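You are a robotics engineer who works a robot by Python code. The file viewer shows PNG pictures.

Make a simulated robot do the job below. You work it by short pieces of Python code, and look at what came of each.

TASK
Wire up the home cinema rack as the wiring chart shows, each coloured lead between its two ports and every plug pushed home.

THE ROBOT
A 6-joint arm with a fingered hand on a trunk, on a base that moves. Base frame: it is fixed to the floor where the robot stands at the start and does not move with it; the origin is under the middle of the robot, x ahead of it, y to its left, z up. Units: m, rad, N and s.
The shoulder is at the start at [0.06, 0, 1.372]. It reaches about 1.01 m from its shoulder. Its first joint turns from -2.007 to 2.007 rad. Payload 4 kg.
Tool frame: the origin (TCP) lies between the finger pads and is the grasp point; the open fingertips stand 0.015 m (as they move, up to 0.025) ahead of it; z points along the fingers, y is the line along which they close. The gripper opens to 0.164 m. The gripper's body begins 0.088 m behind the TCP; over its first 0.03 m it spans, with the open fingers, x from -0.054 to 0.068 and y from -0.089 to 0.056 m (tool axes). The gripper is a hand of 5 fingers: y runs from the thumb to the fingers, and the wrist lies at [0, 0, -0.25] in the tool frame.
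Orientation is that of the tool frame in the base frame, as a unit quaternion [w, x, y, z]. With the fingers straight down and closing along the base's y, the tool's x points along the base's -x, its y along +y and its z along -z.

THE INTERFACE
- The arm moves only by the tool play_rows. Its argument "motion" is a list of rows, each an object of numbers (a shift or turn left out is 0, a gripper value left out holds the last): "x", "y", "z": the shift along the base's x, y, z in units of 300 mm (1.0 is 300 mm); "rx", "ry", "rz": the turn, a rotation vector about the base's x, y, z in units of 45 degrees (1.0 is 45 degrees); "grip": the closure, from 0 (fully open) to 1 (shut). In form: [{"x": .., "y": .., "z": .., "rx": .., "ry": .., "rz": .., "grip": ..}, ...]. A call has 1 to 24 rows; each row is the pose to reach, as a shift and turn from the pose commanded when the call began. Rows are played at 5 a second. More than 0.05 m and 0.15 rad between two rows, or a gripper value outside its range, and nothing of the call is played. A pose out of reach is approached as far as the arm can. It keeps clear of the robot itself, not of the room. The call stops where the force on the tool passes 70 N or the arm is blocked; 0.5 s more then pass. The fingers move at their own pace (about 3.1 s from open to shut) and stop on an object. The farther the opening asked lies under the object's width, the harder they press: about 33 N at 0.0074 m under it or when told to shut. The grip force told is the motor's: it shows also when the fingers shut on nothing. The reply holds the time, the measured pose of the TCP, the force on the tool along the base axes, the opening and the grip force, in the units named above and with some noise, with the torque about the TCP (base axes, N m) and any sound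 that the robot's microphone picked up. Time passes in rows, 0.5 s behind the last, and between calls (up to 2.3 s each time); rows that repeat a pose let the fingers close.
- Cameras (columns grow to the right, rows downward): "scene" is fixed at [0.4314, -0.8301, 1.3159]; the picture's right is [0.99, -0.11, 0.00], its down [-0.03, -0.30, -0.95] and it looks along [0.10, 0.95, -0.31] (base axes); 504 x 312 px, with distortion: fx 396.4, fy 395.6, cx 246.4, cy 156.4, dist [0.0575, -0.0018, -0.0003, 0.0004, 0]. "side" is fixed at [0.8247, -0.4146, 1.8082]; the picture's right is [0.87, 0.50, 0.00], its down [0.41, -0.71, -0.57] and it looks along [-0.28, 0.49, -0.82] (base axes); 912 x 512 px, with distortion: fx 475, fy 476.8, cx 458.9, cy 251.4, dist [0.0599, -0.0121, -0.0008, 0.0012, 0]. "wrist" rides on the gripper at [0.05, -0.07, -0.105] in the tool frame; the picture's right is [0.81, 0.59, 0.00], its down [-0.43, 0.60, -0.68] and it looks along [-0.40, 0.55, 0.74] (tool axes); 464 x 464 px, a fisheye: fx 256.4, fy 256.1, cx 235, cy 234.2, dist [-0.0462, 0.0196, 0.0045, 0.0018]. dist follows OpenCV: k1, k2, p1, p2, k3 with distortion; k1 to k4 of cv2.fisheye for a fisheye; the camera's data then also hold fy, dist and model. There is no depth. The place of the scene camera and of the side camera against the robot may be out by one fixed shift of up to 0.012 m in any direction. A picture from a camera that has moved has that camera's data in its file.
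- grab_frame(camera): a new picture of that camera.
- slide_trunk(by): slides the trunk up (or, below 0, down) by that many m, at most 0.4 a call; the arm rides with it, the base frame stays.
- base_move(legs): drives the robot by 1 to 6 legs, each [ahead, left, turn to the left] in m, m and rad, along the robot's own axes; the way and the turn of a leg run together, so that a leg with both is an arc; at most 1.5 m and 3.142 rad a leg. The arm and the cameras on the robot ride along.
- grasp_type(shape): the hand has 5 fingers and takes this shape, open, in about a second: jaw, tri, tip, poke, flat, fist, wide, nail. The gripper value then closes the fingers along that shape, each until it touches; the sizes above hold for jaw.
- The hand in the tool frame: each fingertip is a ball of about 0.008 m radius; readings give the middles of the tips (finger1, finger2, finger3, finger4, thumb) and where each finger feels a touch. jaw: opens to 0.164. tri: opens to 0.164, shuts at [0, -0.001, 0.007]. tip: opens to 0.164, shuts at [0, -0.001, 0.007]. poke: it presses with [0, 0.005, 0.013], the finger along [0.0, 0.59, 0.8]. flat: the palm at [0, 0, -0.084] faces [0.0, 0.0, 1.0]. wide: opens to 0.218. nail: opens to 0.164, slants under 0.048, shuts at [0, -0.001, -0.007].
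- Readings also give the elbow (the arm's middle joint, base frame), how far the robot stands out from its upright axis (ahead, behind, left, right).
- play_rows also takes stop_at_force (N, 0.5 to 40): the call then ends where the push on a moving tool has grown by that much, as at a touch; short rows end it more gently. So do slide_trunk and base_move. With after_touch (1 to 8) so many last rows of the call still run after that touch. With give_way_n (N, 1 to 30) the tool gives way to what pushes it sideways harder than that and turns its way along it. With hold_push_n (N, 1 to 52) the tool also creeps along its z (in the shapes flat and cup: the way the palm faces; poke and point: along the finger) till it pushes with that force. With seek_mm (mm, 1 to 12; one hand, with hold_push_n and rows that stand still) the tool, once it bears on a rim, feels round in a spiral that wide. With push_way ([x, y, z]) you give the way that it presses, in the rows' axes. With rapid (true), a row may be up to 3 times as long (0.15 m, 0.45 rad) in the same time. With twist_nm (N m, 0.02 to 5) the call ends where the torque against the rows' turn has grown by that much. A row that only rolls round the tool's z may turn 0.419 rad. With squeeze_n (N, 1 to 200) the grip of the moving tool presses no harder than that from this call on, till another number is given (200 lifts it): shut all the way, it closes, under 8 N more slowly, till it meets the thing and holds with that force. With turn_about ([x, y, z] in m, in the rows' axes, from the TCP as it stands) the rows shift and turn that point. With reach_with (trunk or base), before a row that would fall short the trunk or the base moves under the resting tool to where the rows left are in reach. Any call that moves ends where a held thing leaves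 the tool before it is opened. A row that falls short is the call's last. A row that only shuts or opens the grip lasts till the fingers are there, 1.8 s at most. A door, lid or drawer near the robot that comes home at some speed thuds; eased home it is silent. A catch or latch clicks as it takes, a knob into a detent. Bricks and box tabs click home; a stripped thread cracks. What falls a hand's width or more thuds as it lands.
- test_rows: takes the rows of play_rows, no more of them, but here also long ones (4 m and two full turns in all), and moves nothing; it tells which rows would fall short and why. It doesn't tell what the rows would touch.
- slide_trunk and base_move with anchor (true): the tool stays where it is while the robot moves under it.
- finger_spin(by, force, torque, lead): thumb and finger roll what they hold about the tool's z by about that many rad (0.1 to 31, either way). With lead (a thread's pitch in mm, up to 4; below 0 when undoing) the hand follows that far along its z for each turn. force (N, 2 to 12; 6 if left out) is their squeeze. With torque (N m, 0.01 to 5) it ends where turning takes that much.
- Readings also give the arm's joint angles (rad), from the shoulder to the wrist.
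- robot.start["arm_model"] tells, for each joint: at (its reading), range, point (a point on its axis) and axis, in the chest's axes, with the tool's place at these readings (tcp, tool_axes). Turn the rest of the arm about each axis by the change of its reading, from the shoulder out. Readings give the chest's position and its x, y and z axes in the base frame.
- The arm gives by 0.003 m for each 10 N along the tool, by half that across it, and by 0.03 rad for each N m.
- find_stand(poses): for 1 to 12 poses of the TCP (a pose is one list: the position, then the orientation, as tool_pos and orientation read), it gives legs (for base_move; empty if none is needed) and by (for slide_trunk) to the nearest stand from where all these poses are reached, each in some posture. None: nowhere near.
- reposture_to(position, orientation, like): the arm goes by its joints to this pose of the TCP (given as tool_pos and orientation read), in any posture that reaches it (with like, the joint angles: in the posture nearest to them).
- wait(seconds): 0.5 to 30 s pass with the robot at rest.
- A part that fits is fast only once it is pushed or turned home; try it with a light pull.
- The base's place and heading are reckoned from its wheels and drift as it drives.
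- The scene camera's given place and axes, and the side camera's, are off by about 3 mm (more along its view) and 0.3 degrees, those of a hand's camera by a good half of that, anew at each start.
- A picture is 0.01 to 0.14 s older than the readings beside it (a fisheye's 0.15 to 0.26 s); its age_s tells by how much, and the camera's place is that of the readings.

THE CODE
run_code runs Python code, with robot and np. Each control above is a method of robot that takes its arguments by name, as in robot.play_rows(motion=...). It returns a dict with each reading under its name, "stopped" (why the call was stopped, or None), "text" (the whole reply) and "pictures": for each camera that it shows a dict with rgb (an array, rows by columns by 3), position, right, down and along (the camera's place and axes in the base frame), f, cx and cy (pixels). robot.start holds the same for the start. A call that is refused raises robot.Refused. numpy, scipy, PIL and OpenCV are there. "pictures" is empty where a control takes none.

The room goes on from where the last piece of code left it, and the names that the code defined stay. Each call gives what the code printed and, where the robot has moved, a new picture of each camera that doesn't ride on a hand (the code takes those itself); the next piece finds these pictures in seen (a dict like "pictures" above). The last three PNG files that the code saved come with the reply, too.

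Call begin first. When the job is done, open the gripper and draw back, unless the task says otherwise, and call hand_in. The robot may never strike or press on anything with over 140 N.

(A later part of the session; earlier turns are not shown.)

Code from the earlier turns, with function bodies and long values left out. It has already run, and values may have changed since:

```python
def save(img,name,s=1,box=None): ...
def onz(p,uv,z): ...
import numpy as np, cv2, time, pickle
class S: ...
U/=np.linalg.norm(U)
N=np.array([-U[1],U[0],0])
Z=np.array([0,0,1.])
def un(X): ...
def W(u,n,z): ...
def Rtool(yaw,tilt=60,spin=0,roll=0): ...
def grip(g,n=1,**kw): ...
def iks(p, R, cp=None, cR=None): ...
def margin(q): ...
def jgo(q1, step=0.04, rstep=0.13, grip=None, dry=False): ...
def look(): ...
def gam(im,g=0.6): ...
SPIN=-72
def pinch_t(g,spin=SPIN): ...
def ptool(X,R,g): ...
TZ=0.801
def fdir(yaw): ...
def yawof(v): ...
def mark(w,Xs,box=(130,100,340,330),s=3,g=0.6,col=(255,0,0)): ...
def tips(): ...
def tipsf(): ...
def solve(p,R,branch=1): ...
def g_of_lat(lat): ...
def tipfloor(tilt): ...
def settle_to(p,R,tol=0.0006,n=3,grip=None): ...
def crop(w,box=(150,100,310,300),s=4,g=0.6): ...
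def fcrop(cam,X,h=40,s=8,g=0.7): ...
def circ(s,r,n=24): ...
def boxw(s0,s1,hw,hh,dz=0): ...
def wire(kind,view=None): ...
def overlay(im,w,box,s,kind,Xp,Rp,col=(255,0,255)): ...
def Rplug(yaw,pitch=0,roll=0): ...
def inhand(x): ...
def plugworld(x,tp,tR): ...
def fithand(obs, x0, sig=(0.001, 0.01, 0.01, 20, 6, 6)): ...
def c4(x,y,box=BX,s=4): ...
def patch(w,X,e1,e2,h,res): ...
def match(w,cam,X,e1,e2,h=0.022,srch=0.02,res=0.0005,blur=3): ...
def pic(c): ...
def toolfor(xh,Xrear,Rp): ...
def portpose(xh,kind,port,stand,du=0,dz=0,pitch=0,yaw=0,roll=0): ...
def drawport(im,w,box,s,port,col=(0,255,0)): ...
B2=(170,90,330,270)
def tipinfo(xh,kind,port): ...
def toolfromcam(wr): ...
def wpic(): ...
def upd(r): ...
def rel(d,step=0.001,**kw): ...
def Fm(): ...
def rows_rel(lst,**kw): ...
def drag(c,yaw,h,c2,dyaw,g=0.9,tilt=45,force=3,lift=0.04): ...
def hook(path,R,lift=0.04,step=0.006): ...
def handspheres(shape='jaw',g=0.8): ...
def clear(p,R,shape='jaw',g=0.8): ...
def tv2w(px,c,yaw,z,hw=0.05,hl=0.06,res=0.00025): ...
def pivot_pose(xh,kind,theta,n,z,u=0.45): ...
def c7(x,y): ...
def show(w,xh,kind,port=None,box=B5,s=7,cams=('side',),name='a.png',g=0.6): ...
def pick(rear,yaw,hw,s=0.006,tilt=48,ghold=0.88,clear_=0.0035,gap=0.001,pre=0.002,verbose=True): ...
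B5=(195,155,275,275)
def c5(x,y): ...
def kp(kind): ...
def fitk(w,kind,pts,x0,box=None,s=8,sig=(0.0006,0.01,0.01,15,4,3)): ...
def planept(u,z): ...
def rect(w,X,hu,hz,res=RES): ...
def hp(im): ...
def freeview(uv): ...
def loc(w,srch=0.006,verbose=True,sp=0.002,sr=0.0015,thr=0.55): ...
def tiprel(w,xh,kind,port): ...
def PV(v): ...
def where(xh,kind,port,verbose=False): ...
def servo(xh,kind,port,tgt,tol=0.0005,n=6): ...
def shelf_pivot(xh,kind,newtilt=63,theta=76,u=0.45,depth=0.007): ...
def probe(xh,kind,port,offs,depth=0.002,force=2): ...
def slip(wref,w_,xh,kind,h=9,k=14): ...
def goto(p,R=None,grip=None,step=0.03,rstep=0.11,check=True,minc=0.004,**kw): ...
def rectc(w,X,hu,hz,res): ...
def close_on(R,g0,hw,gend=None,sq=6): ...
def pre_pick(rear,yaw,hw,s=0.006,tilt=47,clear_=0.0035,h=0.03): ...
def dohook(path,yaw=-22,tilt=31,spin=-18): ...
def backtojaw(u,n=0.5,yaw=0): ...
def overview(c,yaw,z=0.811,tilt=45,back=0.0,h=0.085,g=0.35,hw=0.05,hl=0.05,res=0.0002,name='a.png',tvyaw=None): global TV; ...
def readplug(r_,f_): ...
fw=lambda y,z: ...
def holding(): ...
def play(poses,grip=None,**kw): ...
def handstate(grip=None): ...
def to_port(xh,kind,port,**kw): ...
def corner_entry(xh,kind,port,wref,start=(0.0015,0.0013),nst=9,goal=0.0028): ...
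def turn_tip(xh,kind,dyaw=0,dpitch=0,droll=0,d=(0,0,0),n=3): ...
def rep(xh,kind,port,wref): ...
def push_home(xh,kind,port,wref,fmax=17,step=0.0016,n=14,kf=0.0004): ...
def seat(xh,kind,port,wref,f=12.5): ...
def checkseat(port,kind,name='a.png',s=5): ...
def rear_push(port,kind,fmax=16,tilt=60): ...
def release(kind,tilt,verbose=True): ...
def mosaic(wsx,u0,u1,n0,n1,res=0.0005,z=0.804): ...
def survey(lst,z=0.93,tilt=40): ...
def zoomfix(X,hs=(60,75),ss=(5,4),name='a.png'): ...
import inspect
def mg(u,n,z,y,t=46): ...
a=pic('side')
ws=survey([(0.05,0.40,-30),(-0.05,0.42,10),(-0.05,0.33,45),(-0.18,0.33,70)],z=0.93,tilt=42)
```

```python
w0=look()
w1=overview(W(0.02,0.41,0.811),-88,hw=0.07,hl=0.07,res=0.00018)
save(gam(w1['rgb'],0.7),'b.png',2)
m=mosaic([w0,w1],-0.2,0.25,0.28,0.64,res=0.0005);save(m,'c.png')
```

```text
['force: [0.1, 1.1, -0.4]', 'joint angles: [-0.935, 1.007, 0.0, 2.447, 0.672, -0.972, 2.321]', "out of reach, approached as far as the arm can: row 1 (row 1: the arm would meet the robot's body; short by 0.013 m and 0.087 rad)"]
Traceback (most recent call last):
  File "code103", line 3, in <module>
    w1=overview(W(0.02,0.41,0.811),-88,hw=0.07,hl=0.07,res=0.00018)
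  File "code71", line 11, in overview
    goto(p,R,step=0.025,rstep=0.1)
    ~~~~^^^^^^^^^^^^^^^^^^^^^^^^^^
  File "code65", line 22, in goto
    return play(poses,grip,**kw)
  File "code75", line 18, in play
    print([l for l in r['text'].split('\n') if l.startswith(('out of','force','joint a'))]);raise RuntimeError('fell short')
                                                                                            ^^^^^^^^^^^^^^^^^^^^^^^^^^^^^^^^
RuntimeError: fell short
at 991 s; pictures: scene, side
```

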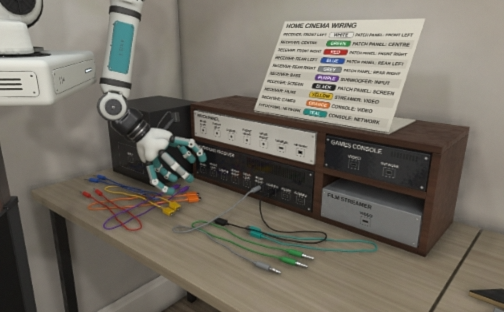

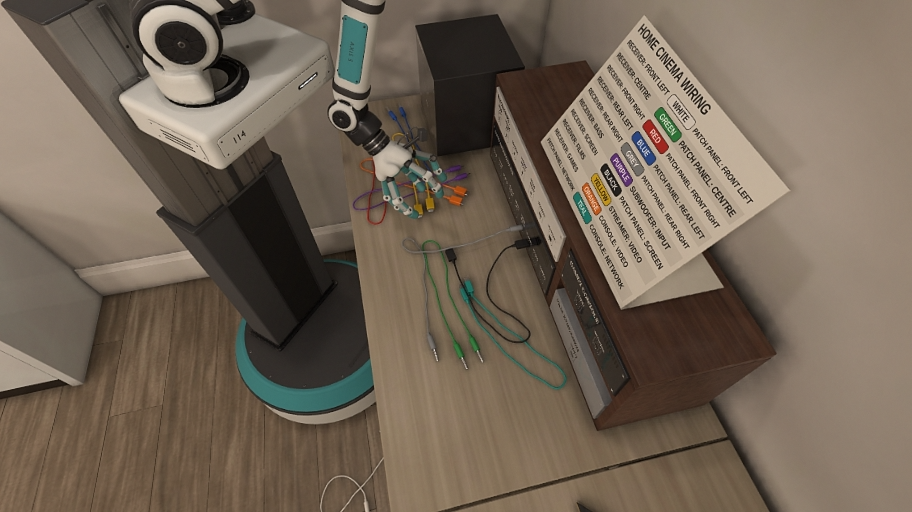

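```python
goto(S.p+N*0.05+U*0.02,step=0.02)
goto(W(0.06,0.44,0.93),Rtool(-88,45,SPIN),step=0.02)
w1=overview(W(0.02,0.41,0.811),-88,hw=0.07,hl=0.07,res=0.00018)
save(gam(w1['rgb'],0.7),'b.png',2)
m=mosaic([w0,w1],-0.2,0.25,0.28,0.64,res=0.0005);save(m,'c.png')
```

```text
at 995 s; pictures: scene, side, a.png, b.png, c.png
```

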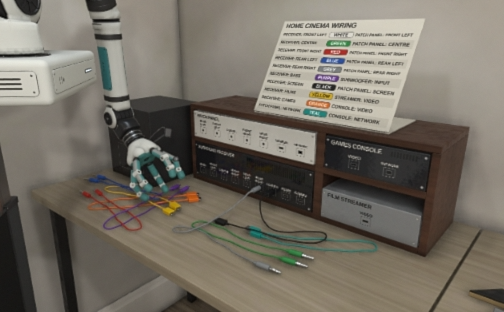

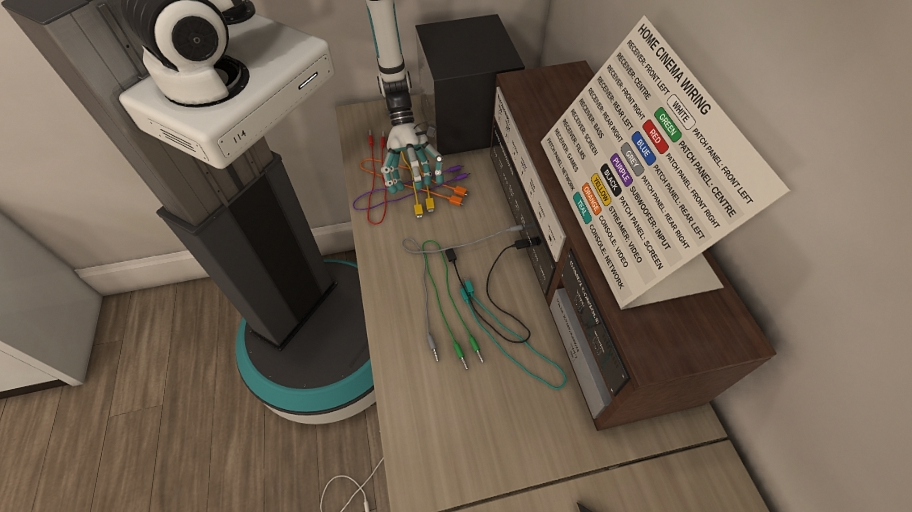

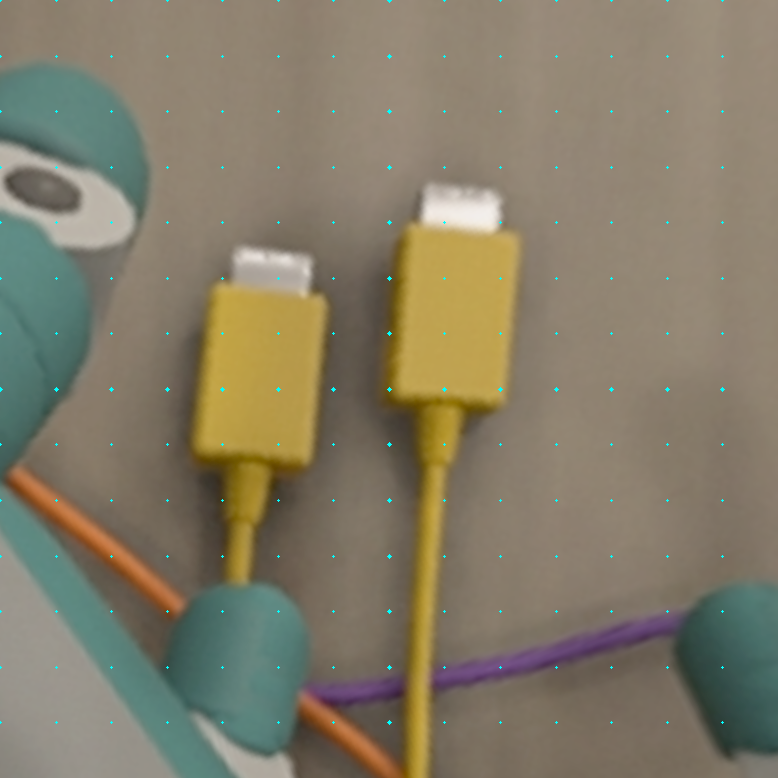

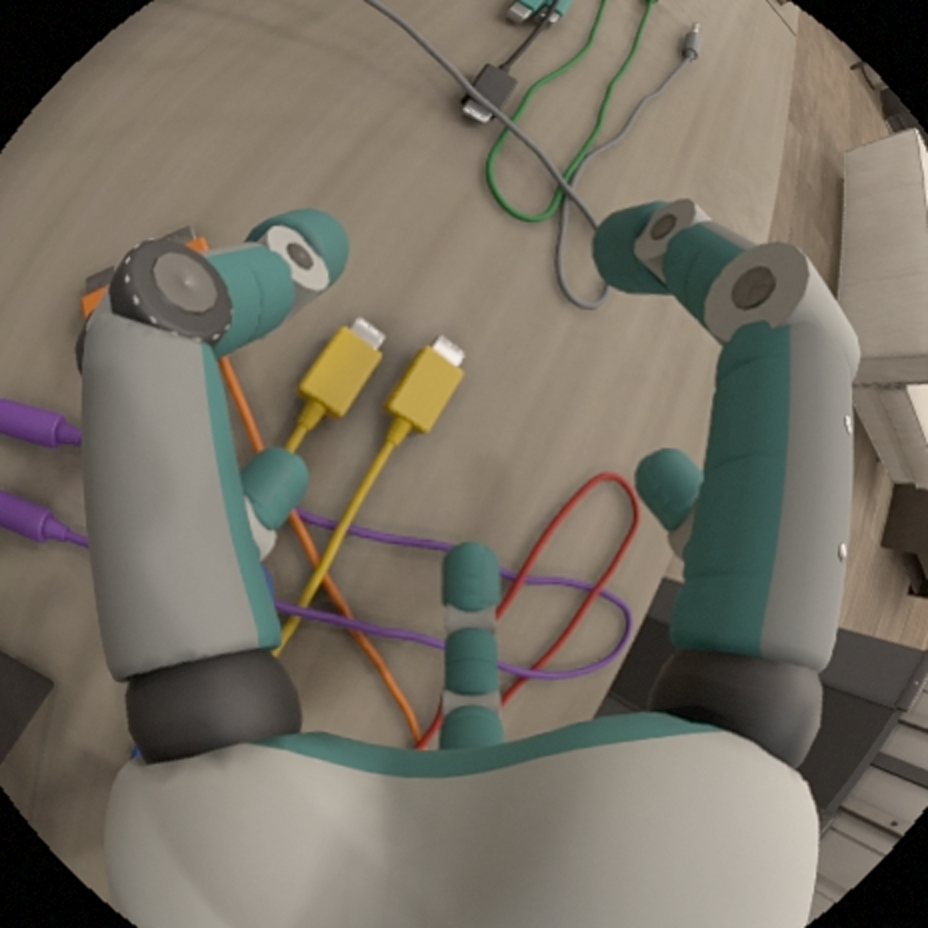

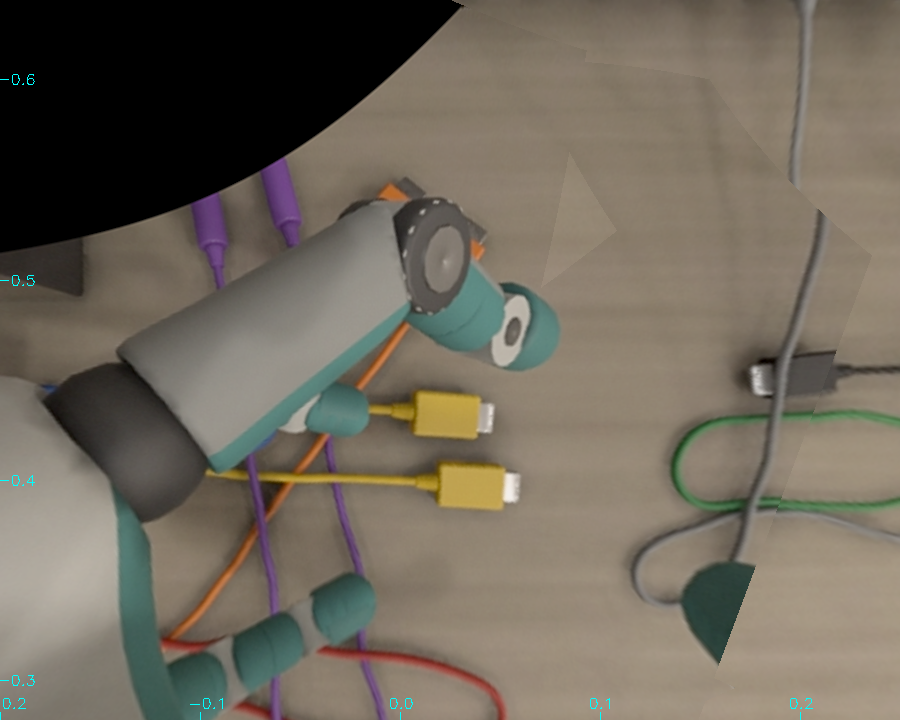

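```python
rear,yaw=readplug((254,465),(270,290))
rearA,yawA=readplug((448,405),(460,229))
R,g0,e=pre_pick(rear,yaw,0.0098,s=0.005,tilt=46,clear_=0.0025)
tips();save(crop(S.wpre,B2,6,0.7),'a.png')
```

```text
rear [0.0055 0.4338 0.811 ] yaw -93.2 len 31.6
rear [0.0175 0.3993 0.811 ] yaw -91.9 len 31.8
clr -0.0128 margin 0.55
Traceback (most recent call last):
  File "code105", line 4, in <module>
    R,g0,e=pre_pick(rear,yaw,0.0098,s=0.005,tilt=46,clear_=0.0025)
           ~~~~~~~~^^^^^^^^^^^^^^^^^^^^^^^^^^^^^^^^^^^^^^^^^^^^^^^
  File "code69", line 6, in pre_pick
    assert min(c['rack'],c['sub'],c['wall'])>0.002
           ^^^^^^^^^^^^^^^^^^^^^^^^^^^^^^^^^^^^^^^
AssertionError
at 995 s; pictures: none, as the robot has not moved
```

```python
for nm,(r_,y_) in dict(b=(rear,yaw),a=(rearA,yawA)).items():
    for t in (46,50,54,58):
        for dy in (0,6):
            R=Rtool(y_+dy,t,SPIN);G=r_+fdir(y_)*0.005;G[2]=tipfloor(t);g0=g_of_lat(0.021)
            c=clear(ptool(G,R,g0),R,g=g0);print(nm,t,dy,round(G[2]-TZ,4),{k:round(float(v),4) for k,v in c.items()})
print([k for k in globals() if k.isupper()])
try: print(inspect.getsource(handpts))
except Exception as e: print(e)
```

```text
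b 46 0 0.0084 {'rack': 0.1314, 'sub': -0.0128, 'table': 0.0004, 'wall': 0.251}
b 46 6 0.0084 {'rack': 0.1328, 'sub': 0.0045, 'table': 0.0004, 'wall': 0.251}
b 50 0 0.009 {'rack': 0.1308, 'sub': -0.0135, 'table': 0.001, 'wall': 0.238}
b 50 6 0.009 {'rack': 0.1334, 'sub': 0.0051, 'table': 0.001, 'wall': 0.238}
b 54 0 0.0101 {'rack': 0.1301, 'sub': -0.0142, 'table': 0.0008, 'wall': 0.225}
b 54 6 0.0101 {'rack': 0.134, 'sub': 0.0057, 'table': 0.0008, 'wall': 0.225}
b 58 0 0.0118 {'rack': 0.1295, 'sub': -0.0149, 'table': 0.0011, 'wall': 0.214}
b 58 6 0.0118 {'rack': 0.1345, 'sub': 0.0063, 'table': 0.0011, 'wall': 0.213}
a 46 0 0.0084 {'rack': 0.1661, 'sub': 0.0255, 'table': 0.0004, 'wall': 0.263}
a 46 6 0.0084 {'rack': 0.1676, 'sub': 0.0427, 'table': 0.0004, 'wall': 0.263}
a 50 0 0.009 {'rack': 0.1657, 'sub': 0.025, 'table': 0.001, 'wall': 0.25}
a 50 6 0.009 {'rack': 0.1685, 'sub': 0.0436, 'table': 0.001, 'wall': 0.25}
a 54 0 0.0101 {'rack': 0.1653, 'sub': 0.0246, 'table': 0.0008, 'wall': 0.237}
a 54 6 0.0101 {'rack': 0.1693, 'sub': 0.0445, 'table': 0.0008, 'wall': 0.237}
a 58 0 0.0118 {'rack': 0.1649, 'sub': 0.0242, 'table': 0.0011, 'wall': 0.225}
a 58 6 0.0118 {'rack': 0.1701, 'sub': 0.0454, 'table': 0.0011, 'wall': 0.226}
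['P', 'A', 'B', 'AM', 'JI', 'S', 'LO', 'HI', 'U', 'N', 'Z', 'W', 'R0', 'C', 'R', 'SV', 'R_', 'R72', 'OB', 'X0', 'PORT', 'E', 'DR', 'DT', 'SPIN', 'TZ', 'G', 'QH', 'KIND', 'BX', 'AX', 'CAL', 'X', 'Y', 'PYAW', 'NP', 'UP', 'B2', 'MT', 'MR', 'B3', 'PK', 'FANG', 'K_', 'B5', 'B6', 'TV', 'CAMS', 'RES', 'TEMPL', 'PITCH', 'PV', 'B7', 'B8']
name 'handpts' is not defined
at 995 s; pictures: none, as the robot has not moved
```

```python
def pre_pick2(rear,yaw,hw,s=0.006,tilt=47,clear_=0.0035,h=0.03,back=0.0,dy=0,side=0.0):
    f=fdir(yaw);rt=np.cross(f,Z);R=Rtool(yaw+dy,tilt,SPIN);G=rear+f*s+rt*side;G[2]=tipfloor(tilt)
    g0=g_of_lat(hw+0.008+clear_);G0=G-f*back
    c=clear(ptool(G0,R,g0),R,g=g0);q=iks(ptool(G0,R,g0),R)[1];print('clr',min(c['rack'],c['sub'],c['wall']),'margin',round(margin(q),2))
    assert min(c['rack'],c['sub'],c['wall'])>0.002
    grip(g0,1,squeeze_n=6);grip(g0,1)
    goto(ptool(G0+Z*h,R,g0),R,grip=g0,minc=0.001)
    goto(ptool(G0+Z*0.014,R,g0),R,step=0.006,minc=0.001)
    look();e=S.p+S.R@pinch_t(g0)-G0;e[2]=0
    r=goto(ptool(G0-Z*0.004,R,g0)-e*0.5,R,step=0.001,stop_at_force=1.5,check=False)
    look();e=S.p+S.R@pinch_t(g0)-G0;print('touch err',np.round(np.array([e@rt,e@f,e[2]])*1000,1),r.get('touch') is not None)
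    if back and e[2]<0.003:
        d=G-(S.p+S.R@pinch_t(g0));d[2]=0
        rows_rel([(Z*0.001,None)]+[(Z*0.001+d*k/4,None) for k in range(1,5)]+[(d,None)]*2)
        look();e=S.p+S.R@pinch_t(g0)-G;print('slid err',np.round(np.array([e@rt,e@f,e[2]])*1000,1),np.round(Fm(),1))
    S.wpre=S.w
    return R,g0,e
R,g0,e=pre_pick2(rear,yaw,0.0098,s=0.005,tilt=46,clear_=0.003,back=0.006,dy=8)
tips();save(crop(S.wpre,B2,6,0.7),'a.png')
```

```text
clr 0.0099 margin 0.58
touch err [3.4 1.3 1.7] False
slid err [-0.2 -1.  -0.5] [-0.5 -0.2  1.8]
 t 1006.1 tips [[0, -35, 6], [34, -11, 6], [20, 28, 8], [-21, 29, 7], [-33, -11, 6]] op 0.0546 gf 0.1 touch None
at 1006 s; pictures: scene, side, a.png
```

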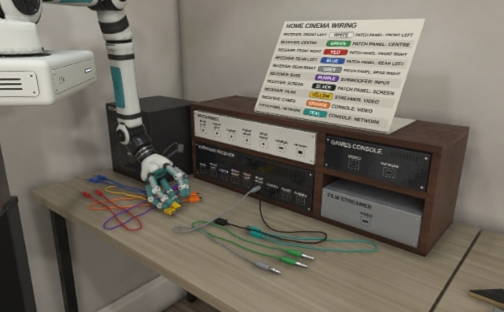

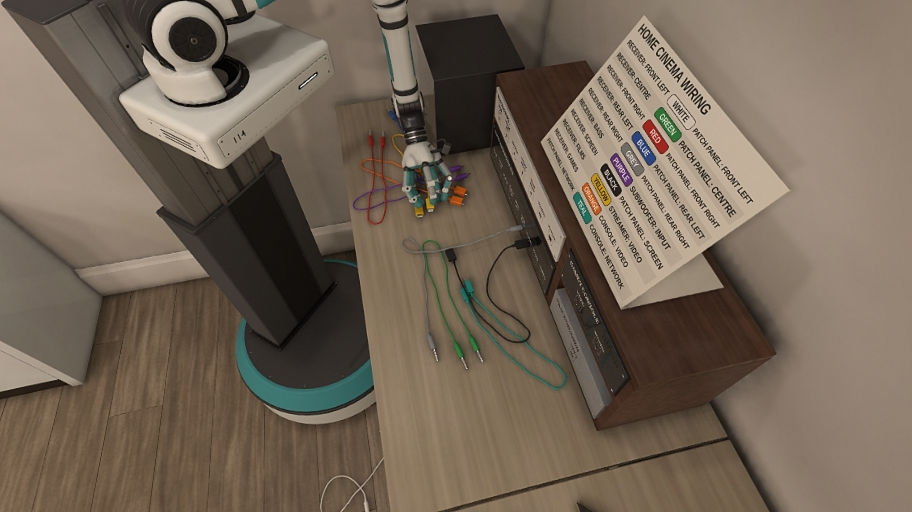

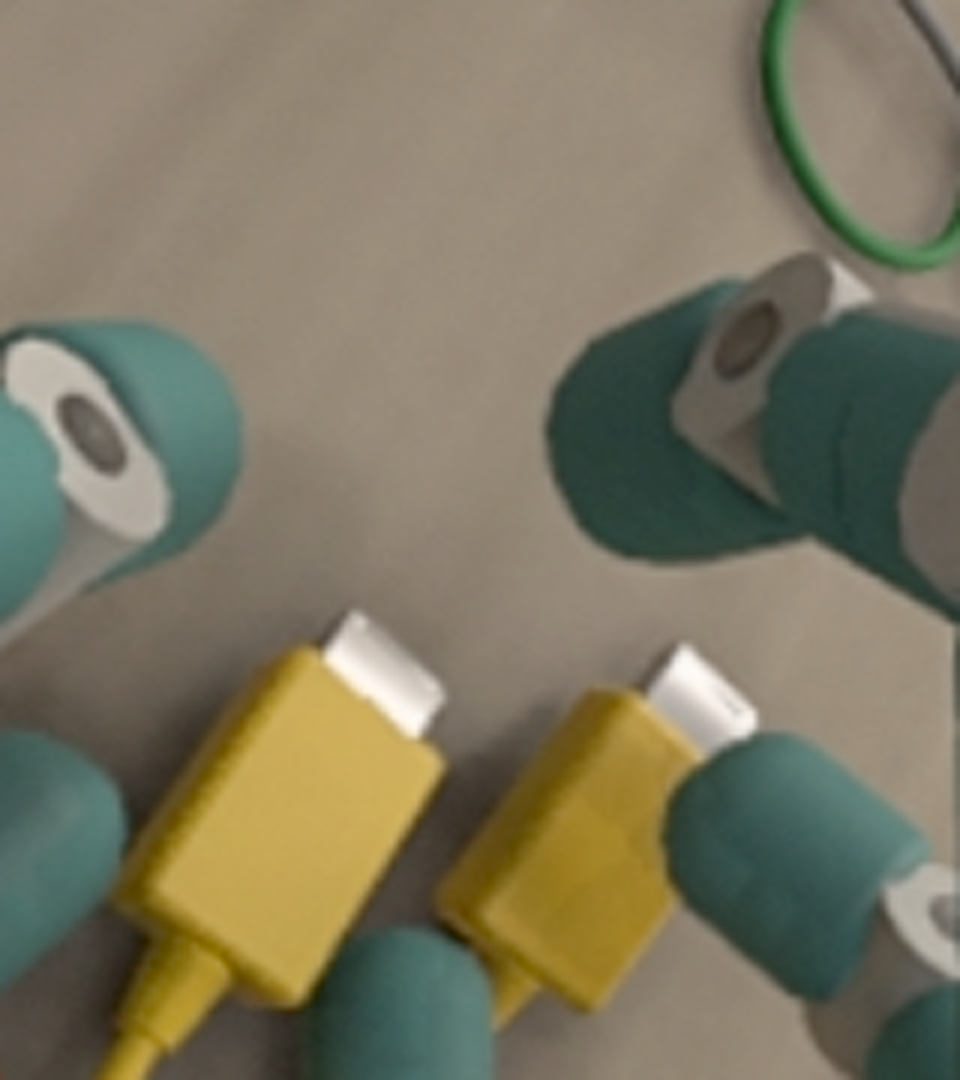

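```python
rows_rel([(fdir(yaw)*0.001,None)]*2)
close_on(R,g0,0.0098,gend=0.9);w_a=S.w
rel(Z*0.008,step=0.002);look();tips();w_b=S.w
save(np.hstack([crop(w_a,B2,4,0.7),crop(w_b,B2,4,0.7)]),'a.png')
```

```text
t 1018.4 tips [[-1, -9, 3], [12, -2, 3], [15, 13, 4], [-16, 14, 5], [-13, -4, 4]] op 0.023 gf 6.0 touch [None, None, [10, 13, 5], [-10, 14, 6], None]
 t 1020.5 tips [[-1, -9, 3], [12, -2, 3], [15, 13, 4], [-16, 14, 5], [-13, -4, 4]] op 0.023 gf 5.9 touch [None, None, [11, 13, 5], [-11, 13, 5], None]
at 1021 s; pictures: scene, side, a.png
```

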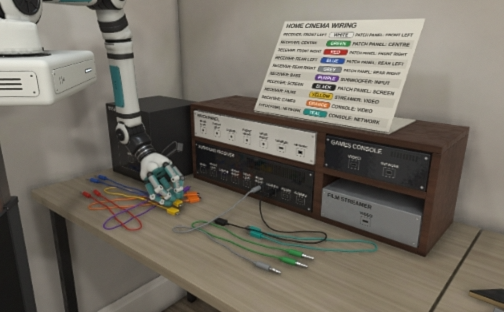

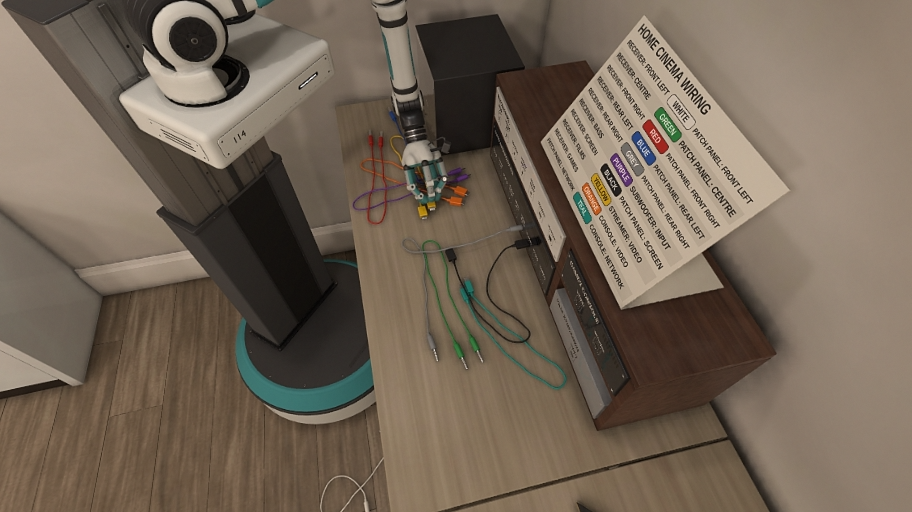

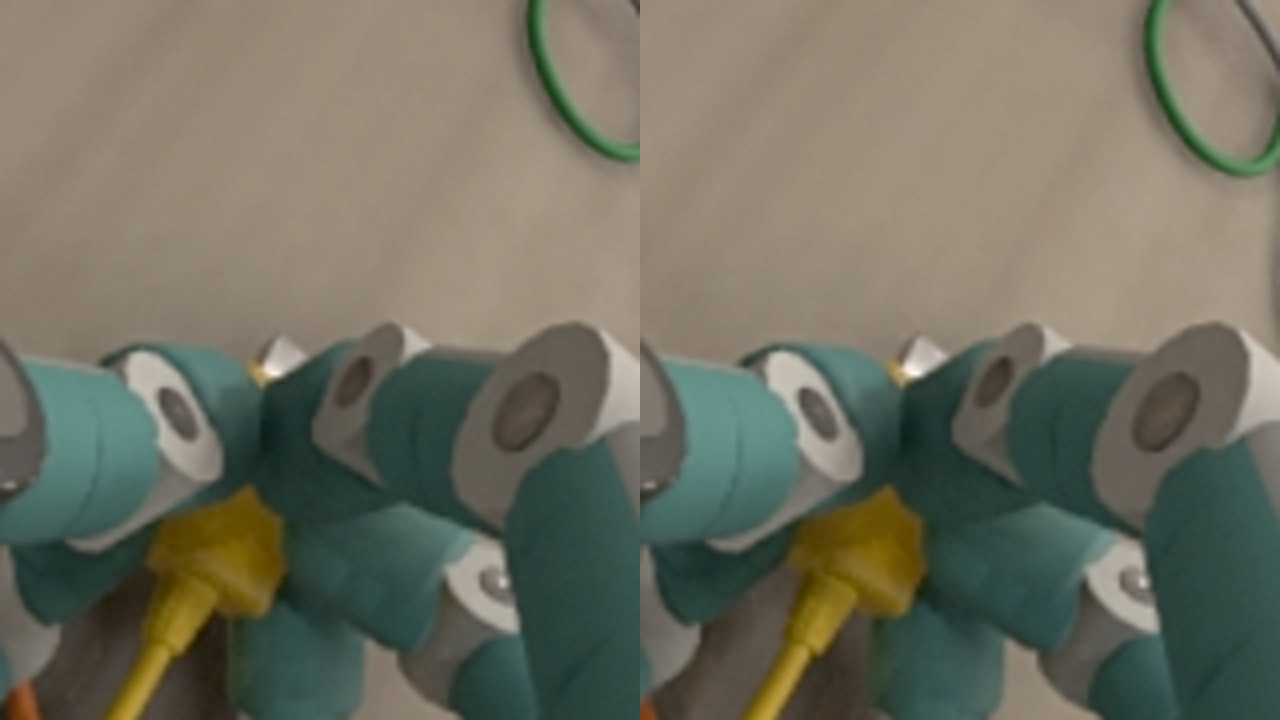

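```python
rel(Z*0.010,step=0.003);ims=[]
for sq in (10,14,19):
    grip(0.92,3,squeeze_n=sq);look();tips();ims.append(crop(S.w,B5,5,0.7))
upd(robot.wait(seconds=3));look();tips();ims.append(crop(S.w,B5,5,0.7))
save(np.hstack(ims),'a.png')
```

```text
t 1030.3 tips [[0, -9, 2], [10, -2, 2], [17, 13, 5], [-16, 11, 3], [-10, -4, 3]] op 0.0219 gf 9.4 touch [None, None, [11, 12, 4], [-11, 11, 4], None]
 t 1031.9 tips [[0, -7, 2], [9, -1, 2], [16, 12, 4], [-15, 9, 3], [-9, -4, 3]] op 0.0204 gf 14.3 touch [None, None, [12, 10, 6], [-10, 10, 5], None]
 t 1033.3 tips [[0, -7, 2], [8, 0, 2], [16, 8, 4], [-15, 7, 3], [-9, -3, 3]] op 0.0203 gf 18.9 touch [None, None, [11, 8, 5], [-10, 7, 4], None]
 t 1036.8 tips [[0, -7, 2], [8, 0, 2], [16, 8, 4], [-15, 7, 3], [-9, -3, 3]] op 0.0203 gf 19.5 touch [None, None, [11, 9, 4], [-11, 6, 3], None]
at 1037 s; pictures: scene, side, a.png
```

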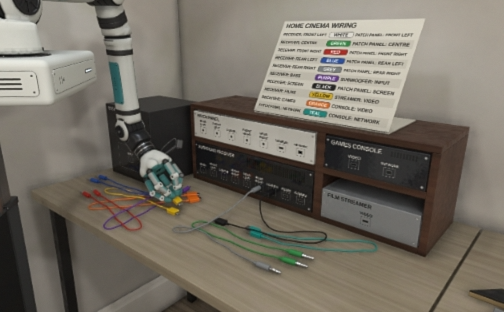

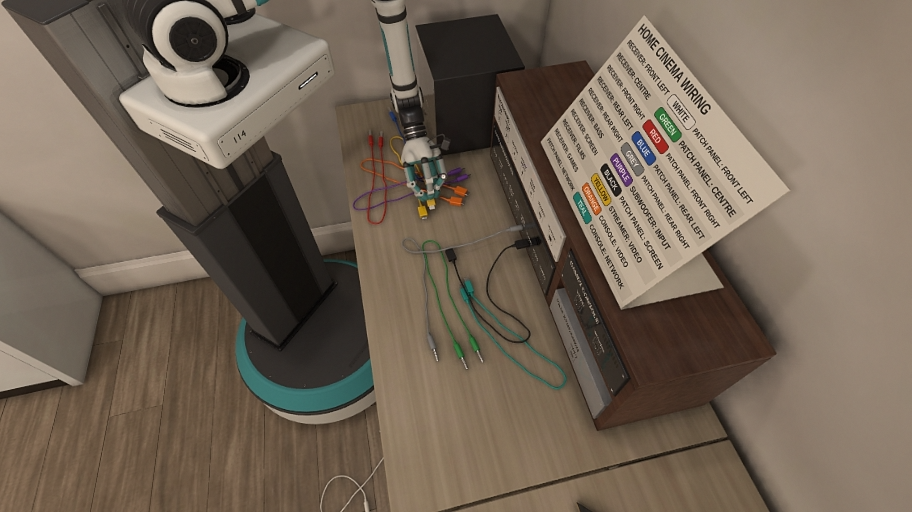

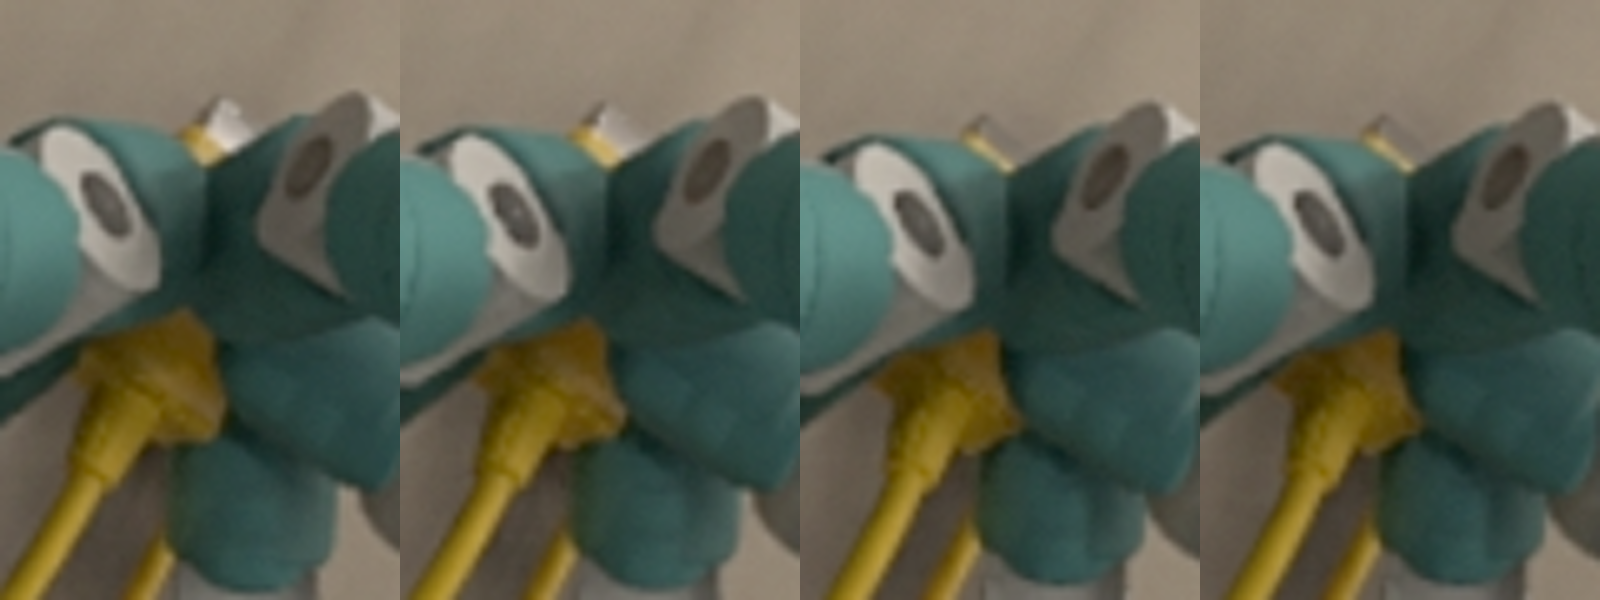

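```python
goto(W(0.06,0.45,0.87),Rtool(-80,42,SPIN),step=0.008);tips();print(Fm())
goto(W(0.16,0.48,0.895),Rtool(-60,40,SPIN),step=0.008,rstep=0.05);tips();print(Fm())
a=pic('side');save(a['rgb'],'a.png',4,(335,90,560,300))
```

```text
t 1038.4 tips [[0, -7, 2], [8, 0, 2], [16, 8, 4], [-15, 7, 3], [-9, -3, 3]] op 0.0203 gf 18.7 touch [None, None, [11, 9, 4], [-11, 7, 3], None]
[ 1.2857 -0.3835  0.9   ]
 t 1041.6 tips [[0, -7, 2], [8, -1, 1], [16, 8, 4], [-15, 7, 3], [-9, -3, 3]] op 0.0203 gf 19.0 touch [None, None, [11, 9, 4], [-11, 6, 3], None]
[-0.7842  0.1873  0.    ]
at 1042 s; pictures: scene, side, a.png
```

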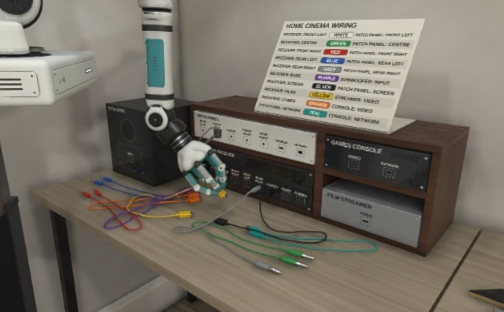

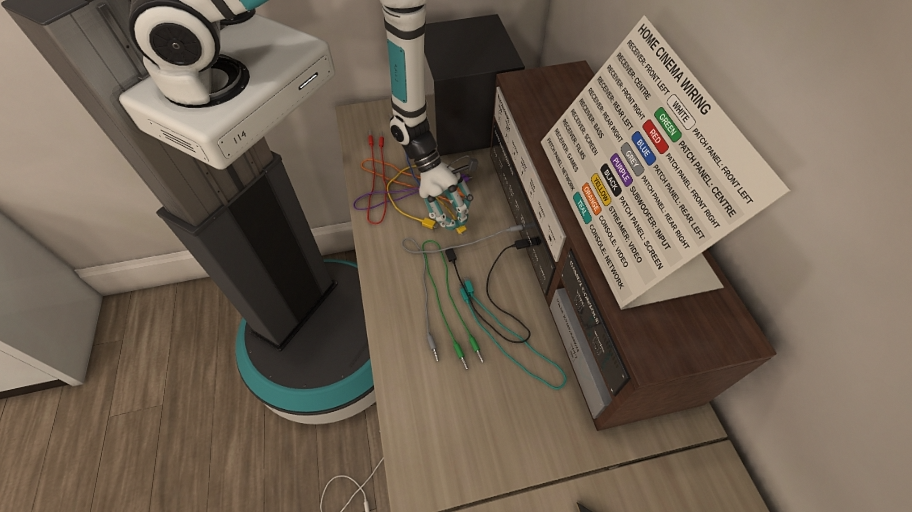

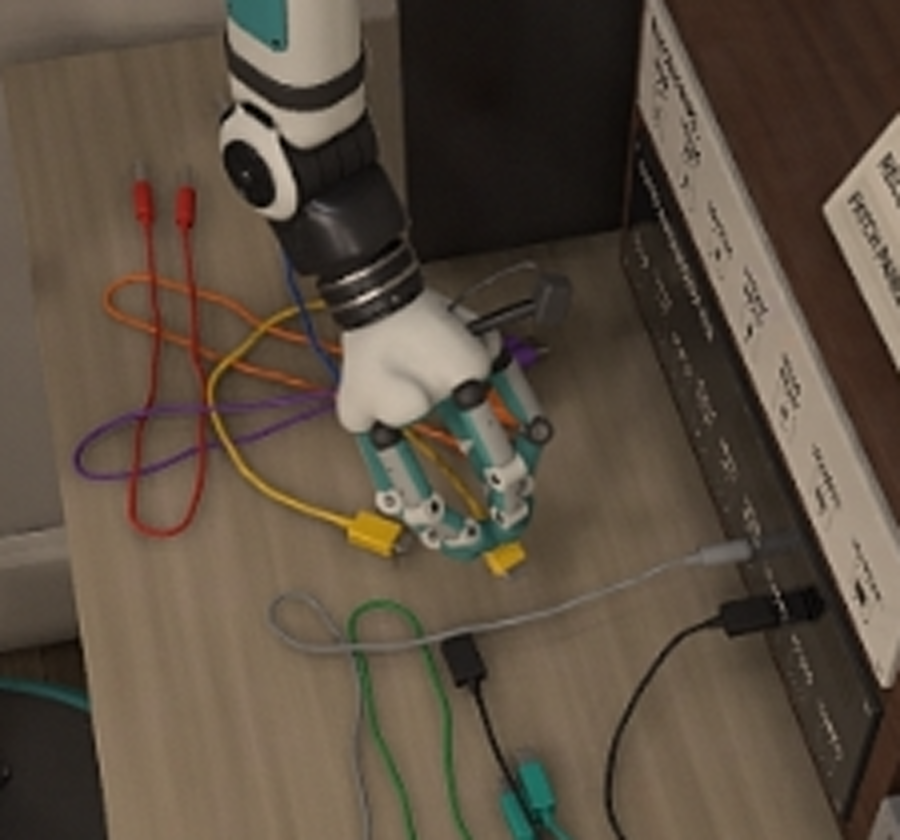

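```python
goto(W(0.24,0.51,0.895),Rtool(-30,38,SPIN),step=0.008,rstep=0.05)
goto(W(0.285,0.54,0.885),Rtool(0,35,SPIN),step=0.008,rstep=0.05);look();tips();print(Fm(),S.q)
xh=np.array([0,0.009,0,30,0,0.]);
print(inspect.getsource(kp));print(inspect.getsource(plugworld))
show(S.w,xh,'hdmi',box=B5,s=8,cams=('side','scene'))
```

```text
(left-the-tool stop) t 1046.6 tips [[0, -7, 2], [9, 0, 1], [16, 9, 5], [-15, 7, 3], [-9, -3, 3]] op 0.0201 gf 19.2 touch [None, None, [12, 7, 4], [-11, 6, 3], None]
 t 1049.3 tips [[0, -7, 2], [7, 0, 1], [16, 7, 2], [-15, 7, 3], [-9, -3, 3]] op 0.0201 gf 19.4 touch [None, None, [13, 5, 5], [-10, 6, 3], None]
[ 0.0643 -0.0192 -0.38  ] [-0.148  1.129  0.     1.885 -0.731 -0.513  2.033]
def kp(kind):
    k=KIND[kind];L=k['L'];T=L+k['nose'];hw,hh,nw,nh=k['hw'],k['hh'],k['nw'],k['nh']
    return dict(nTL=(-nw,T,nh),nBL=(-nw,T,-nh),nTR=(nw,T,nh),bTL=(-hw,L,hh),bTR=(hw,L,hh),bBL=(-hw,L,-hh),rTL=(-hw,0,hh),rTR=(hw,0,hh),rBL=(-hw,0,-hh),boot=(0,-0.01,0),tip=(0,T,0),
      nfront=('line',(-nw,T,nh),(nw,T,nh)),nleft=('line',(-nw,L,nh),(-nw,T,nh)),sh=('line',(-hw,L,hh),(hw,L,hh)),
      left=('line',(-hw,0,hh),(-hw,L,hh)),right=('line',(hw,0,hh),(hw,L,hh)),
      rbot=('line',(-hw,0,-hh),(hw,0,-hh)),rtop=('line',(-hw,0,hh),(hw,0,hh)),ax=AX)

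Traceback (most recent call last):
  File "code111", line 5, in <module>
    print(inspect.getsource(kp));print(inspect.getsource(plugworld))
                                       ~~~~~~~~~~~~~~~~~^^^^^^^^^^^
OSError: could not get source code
at 1050 s; pictures: scene, side
```

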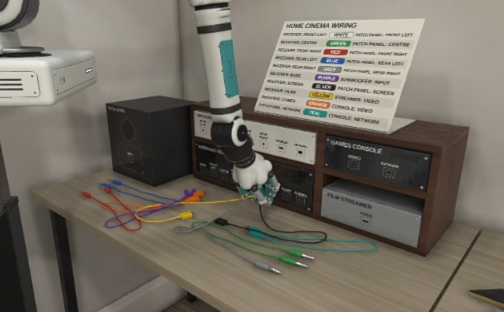

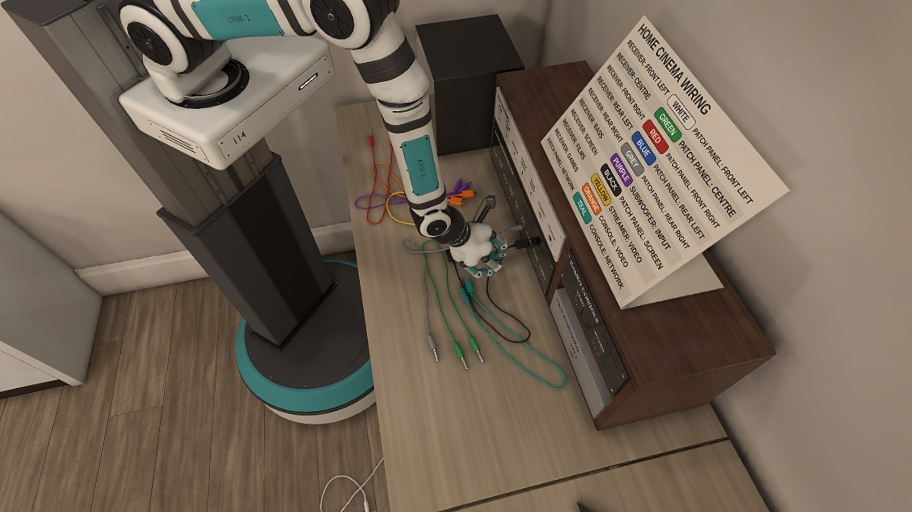

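```python
xh=np.array([0,0.007,0,25,0,0.])
show(S.w,xh,'hdmi',box=B5,s=8,cams=('side','scene'))
a=pic('side');save(a['rgb'],'b.png',8,(440,210,560,310))
```

```text
at 1052 s; pictures: b.png
```

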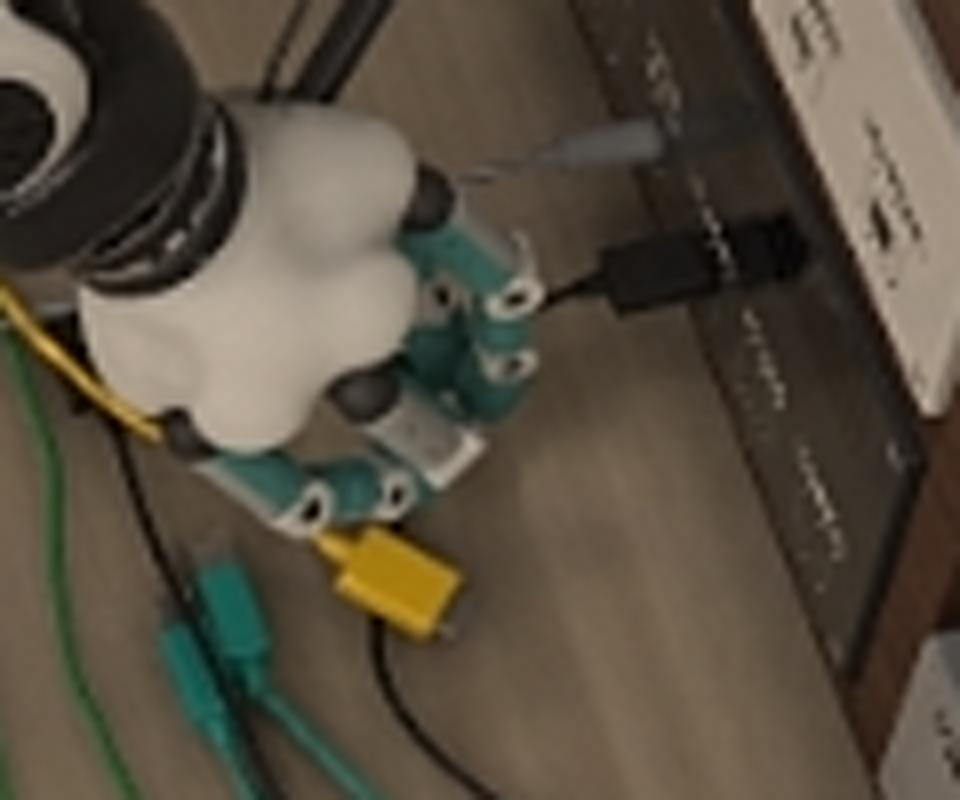

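```python
w_old=S.w
look();tips()
save(np.hstack([crop(w_old,B2,4,0.7),crop(S.w,B2,4,0.7)]),'a.png')
a=pic('side');save(a['rgb'],'b.png',4,(335,120,580,360))
b=pic('scene');save(b['rgb'],'c.png',5,(70,150,340,280))
```

```text
t 1052.7 tips [[1, -14, 7], [13, -4, 6], [8, 13, 6], [-9, 12, 6], [-15, -4, 7]] op 0.0134 gf 0.1 touch None
at 1053 s; pictures: scene, side, a.png, b.png, c.png
```

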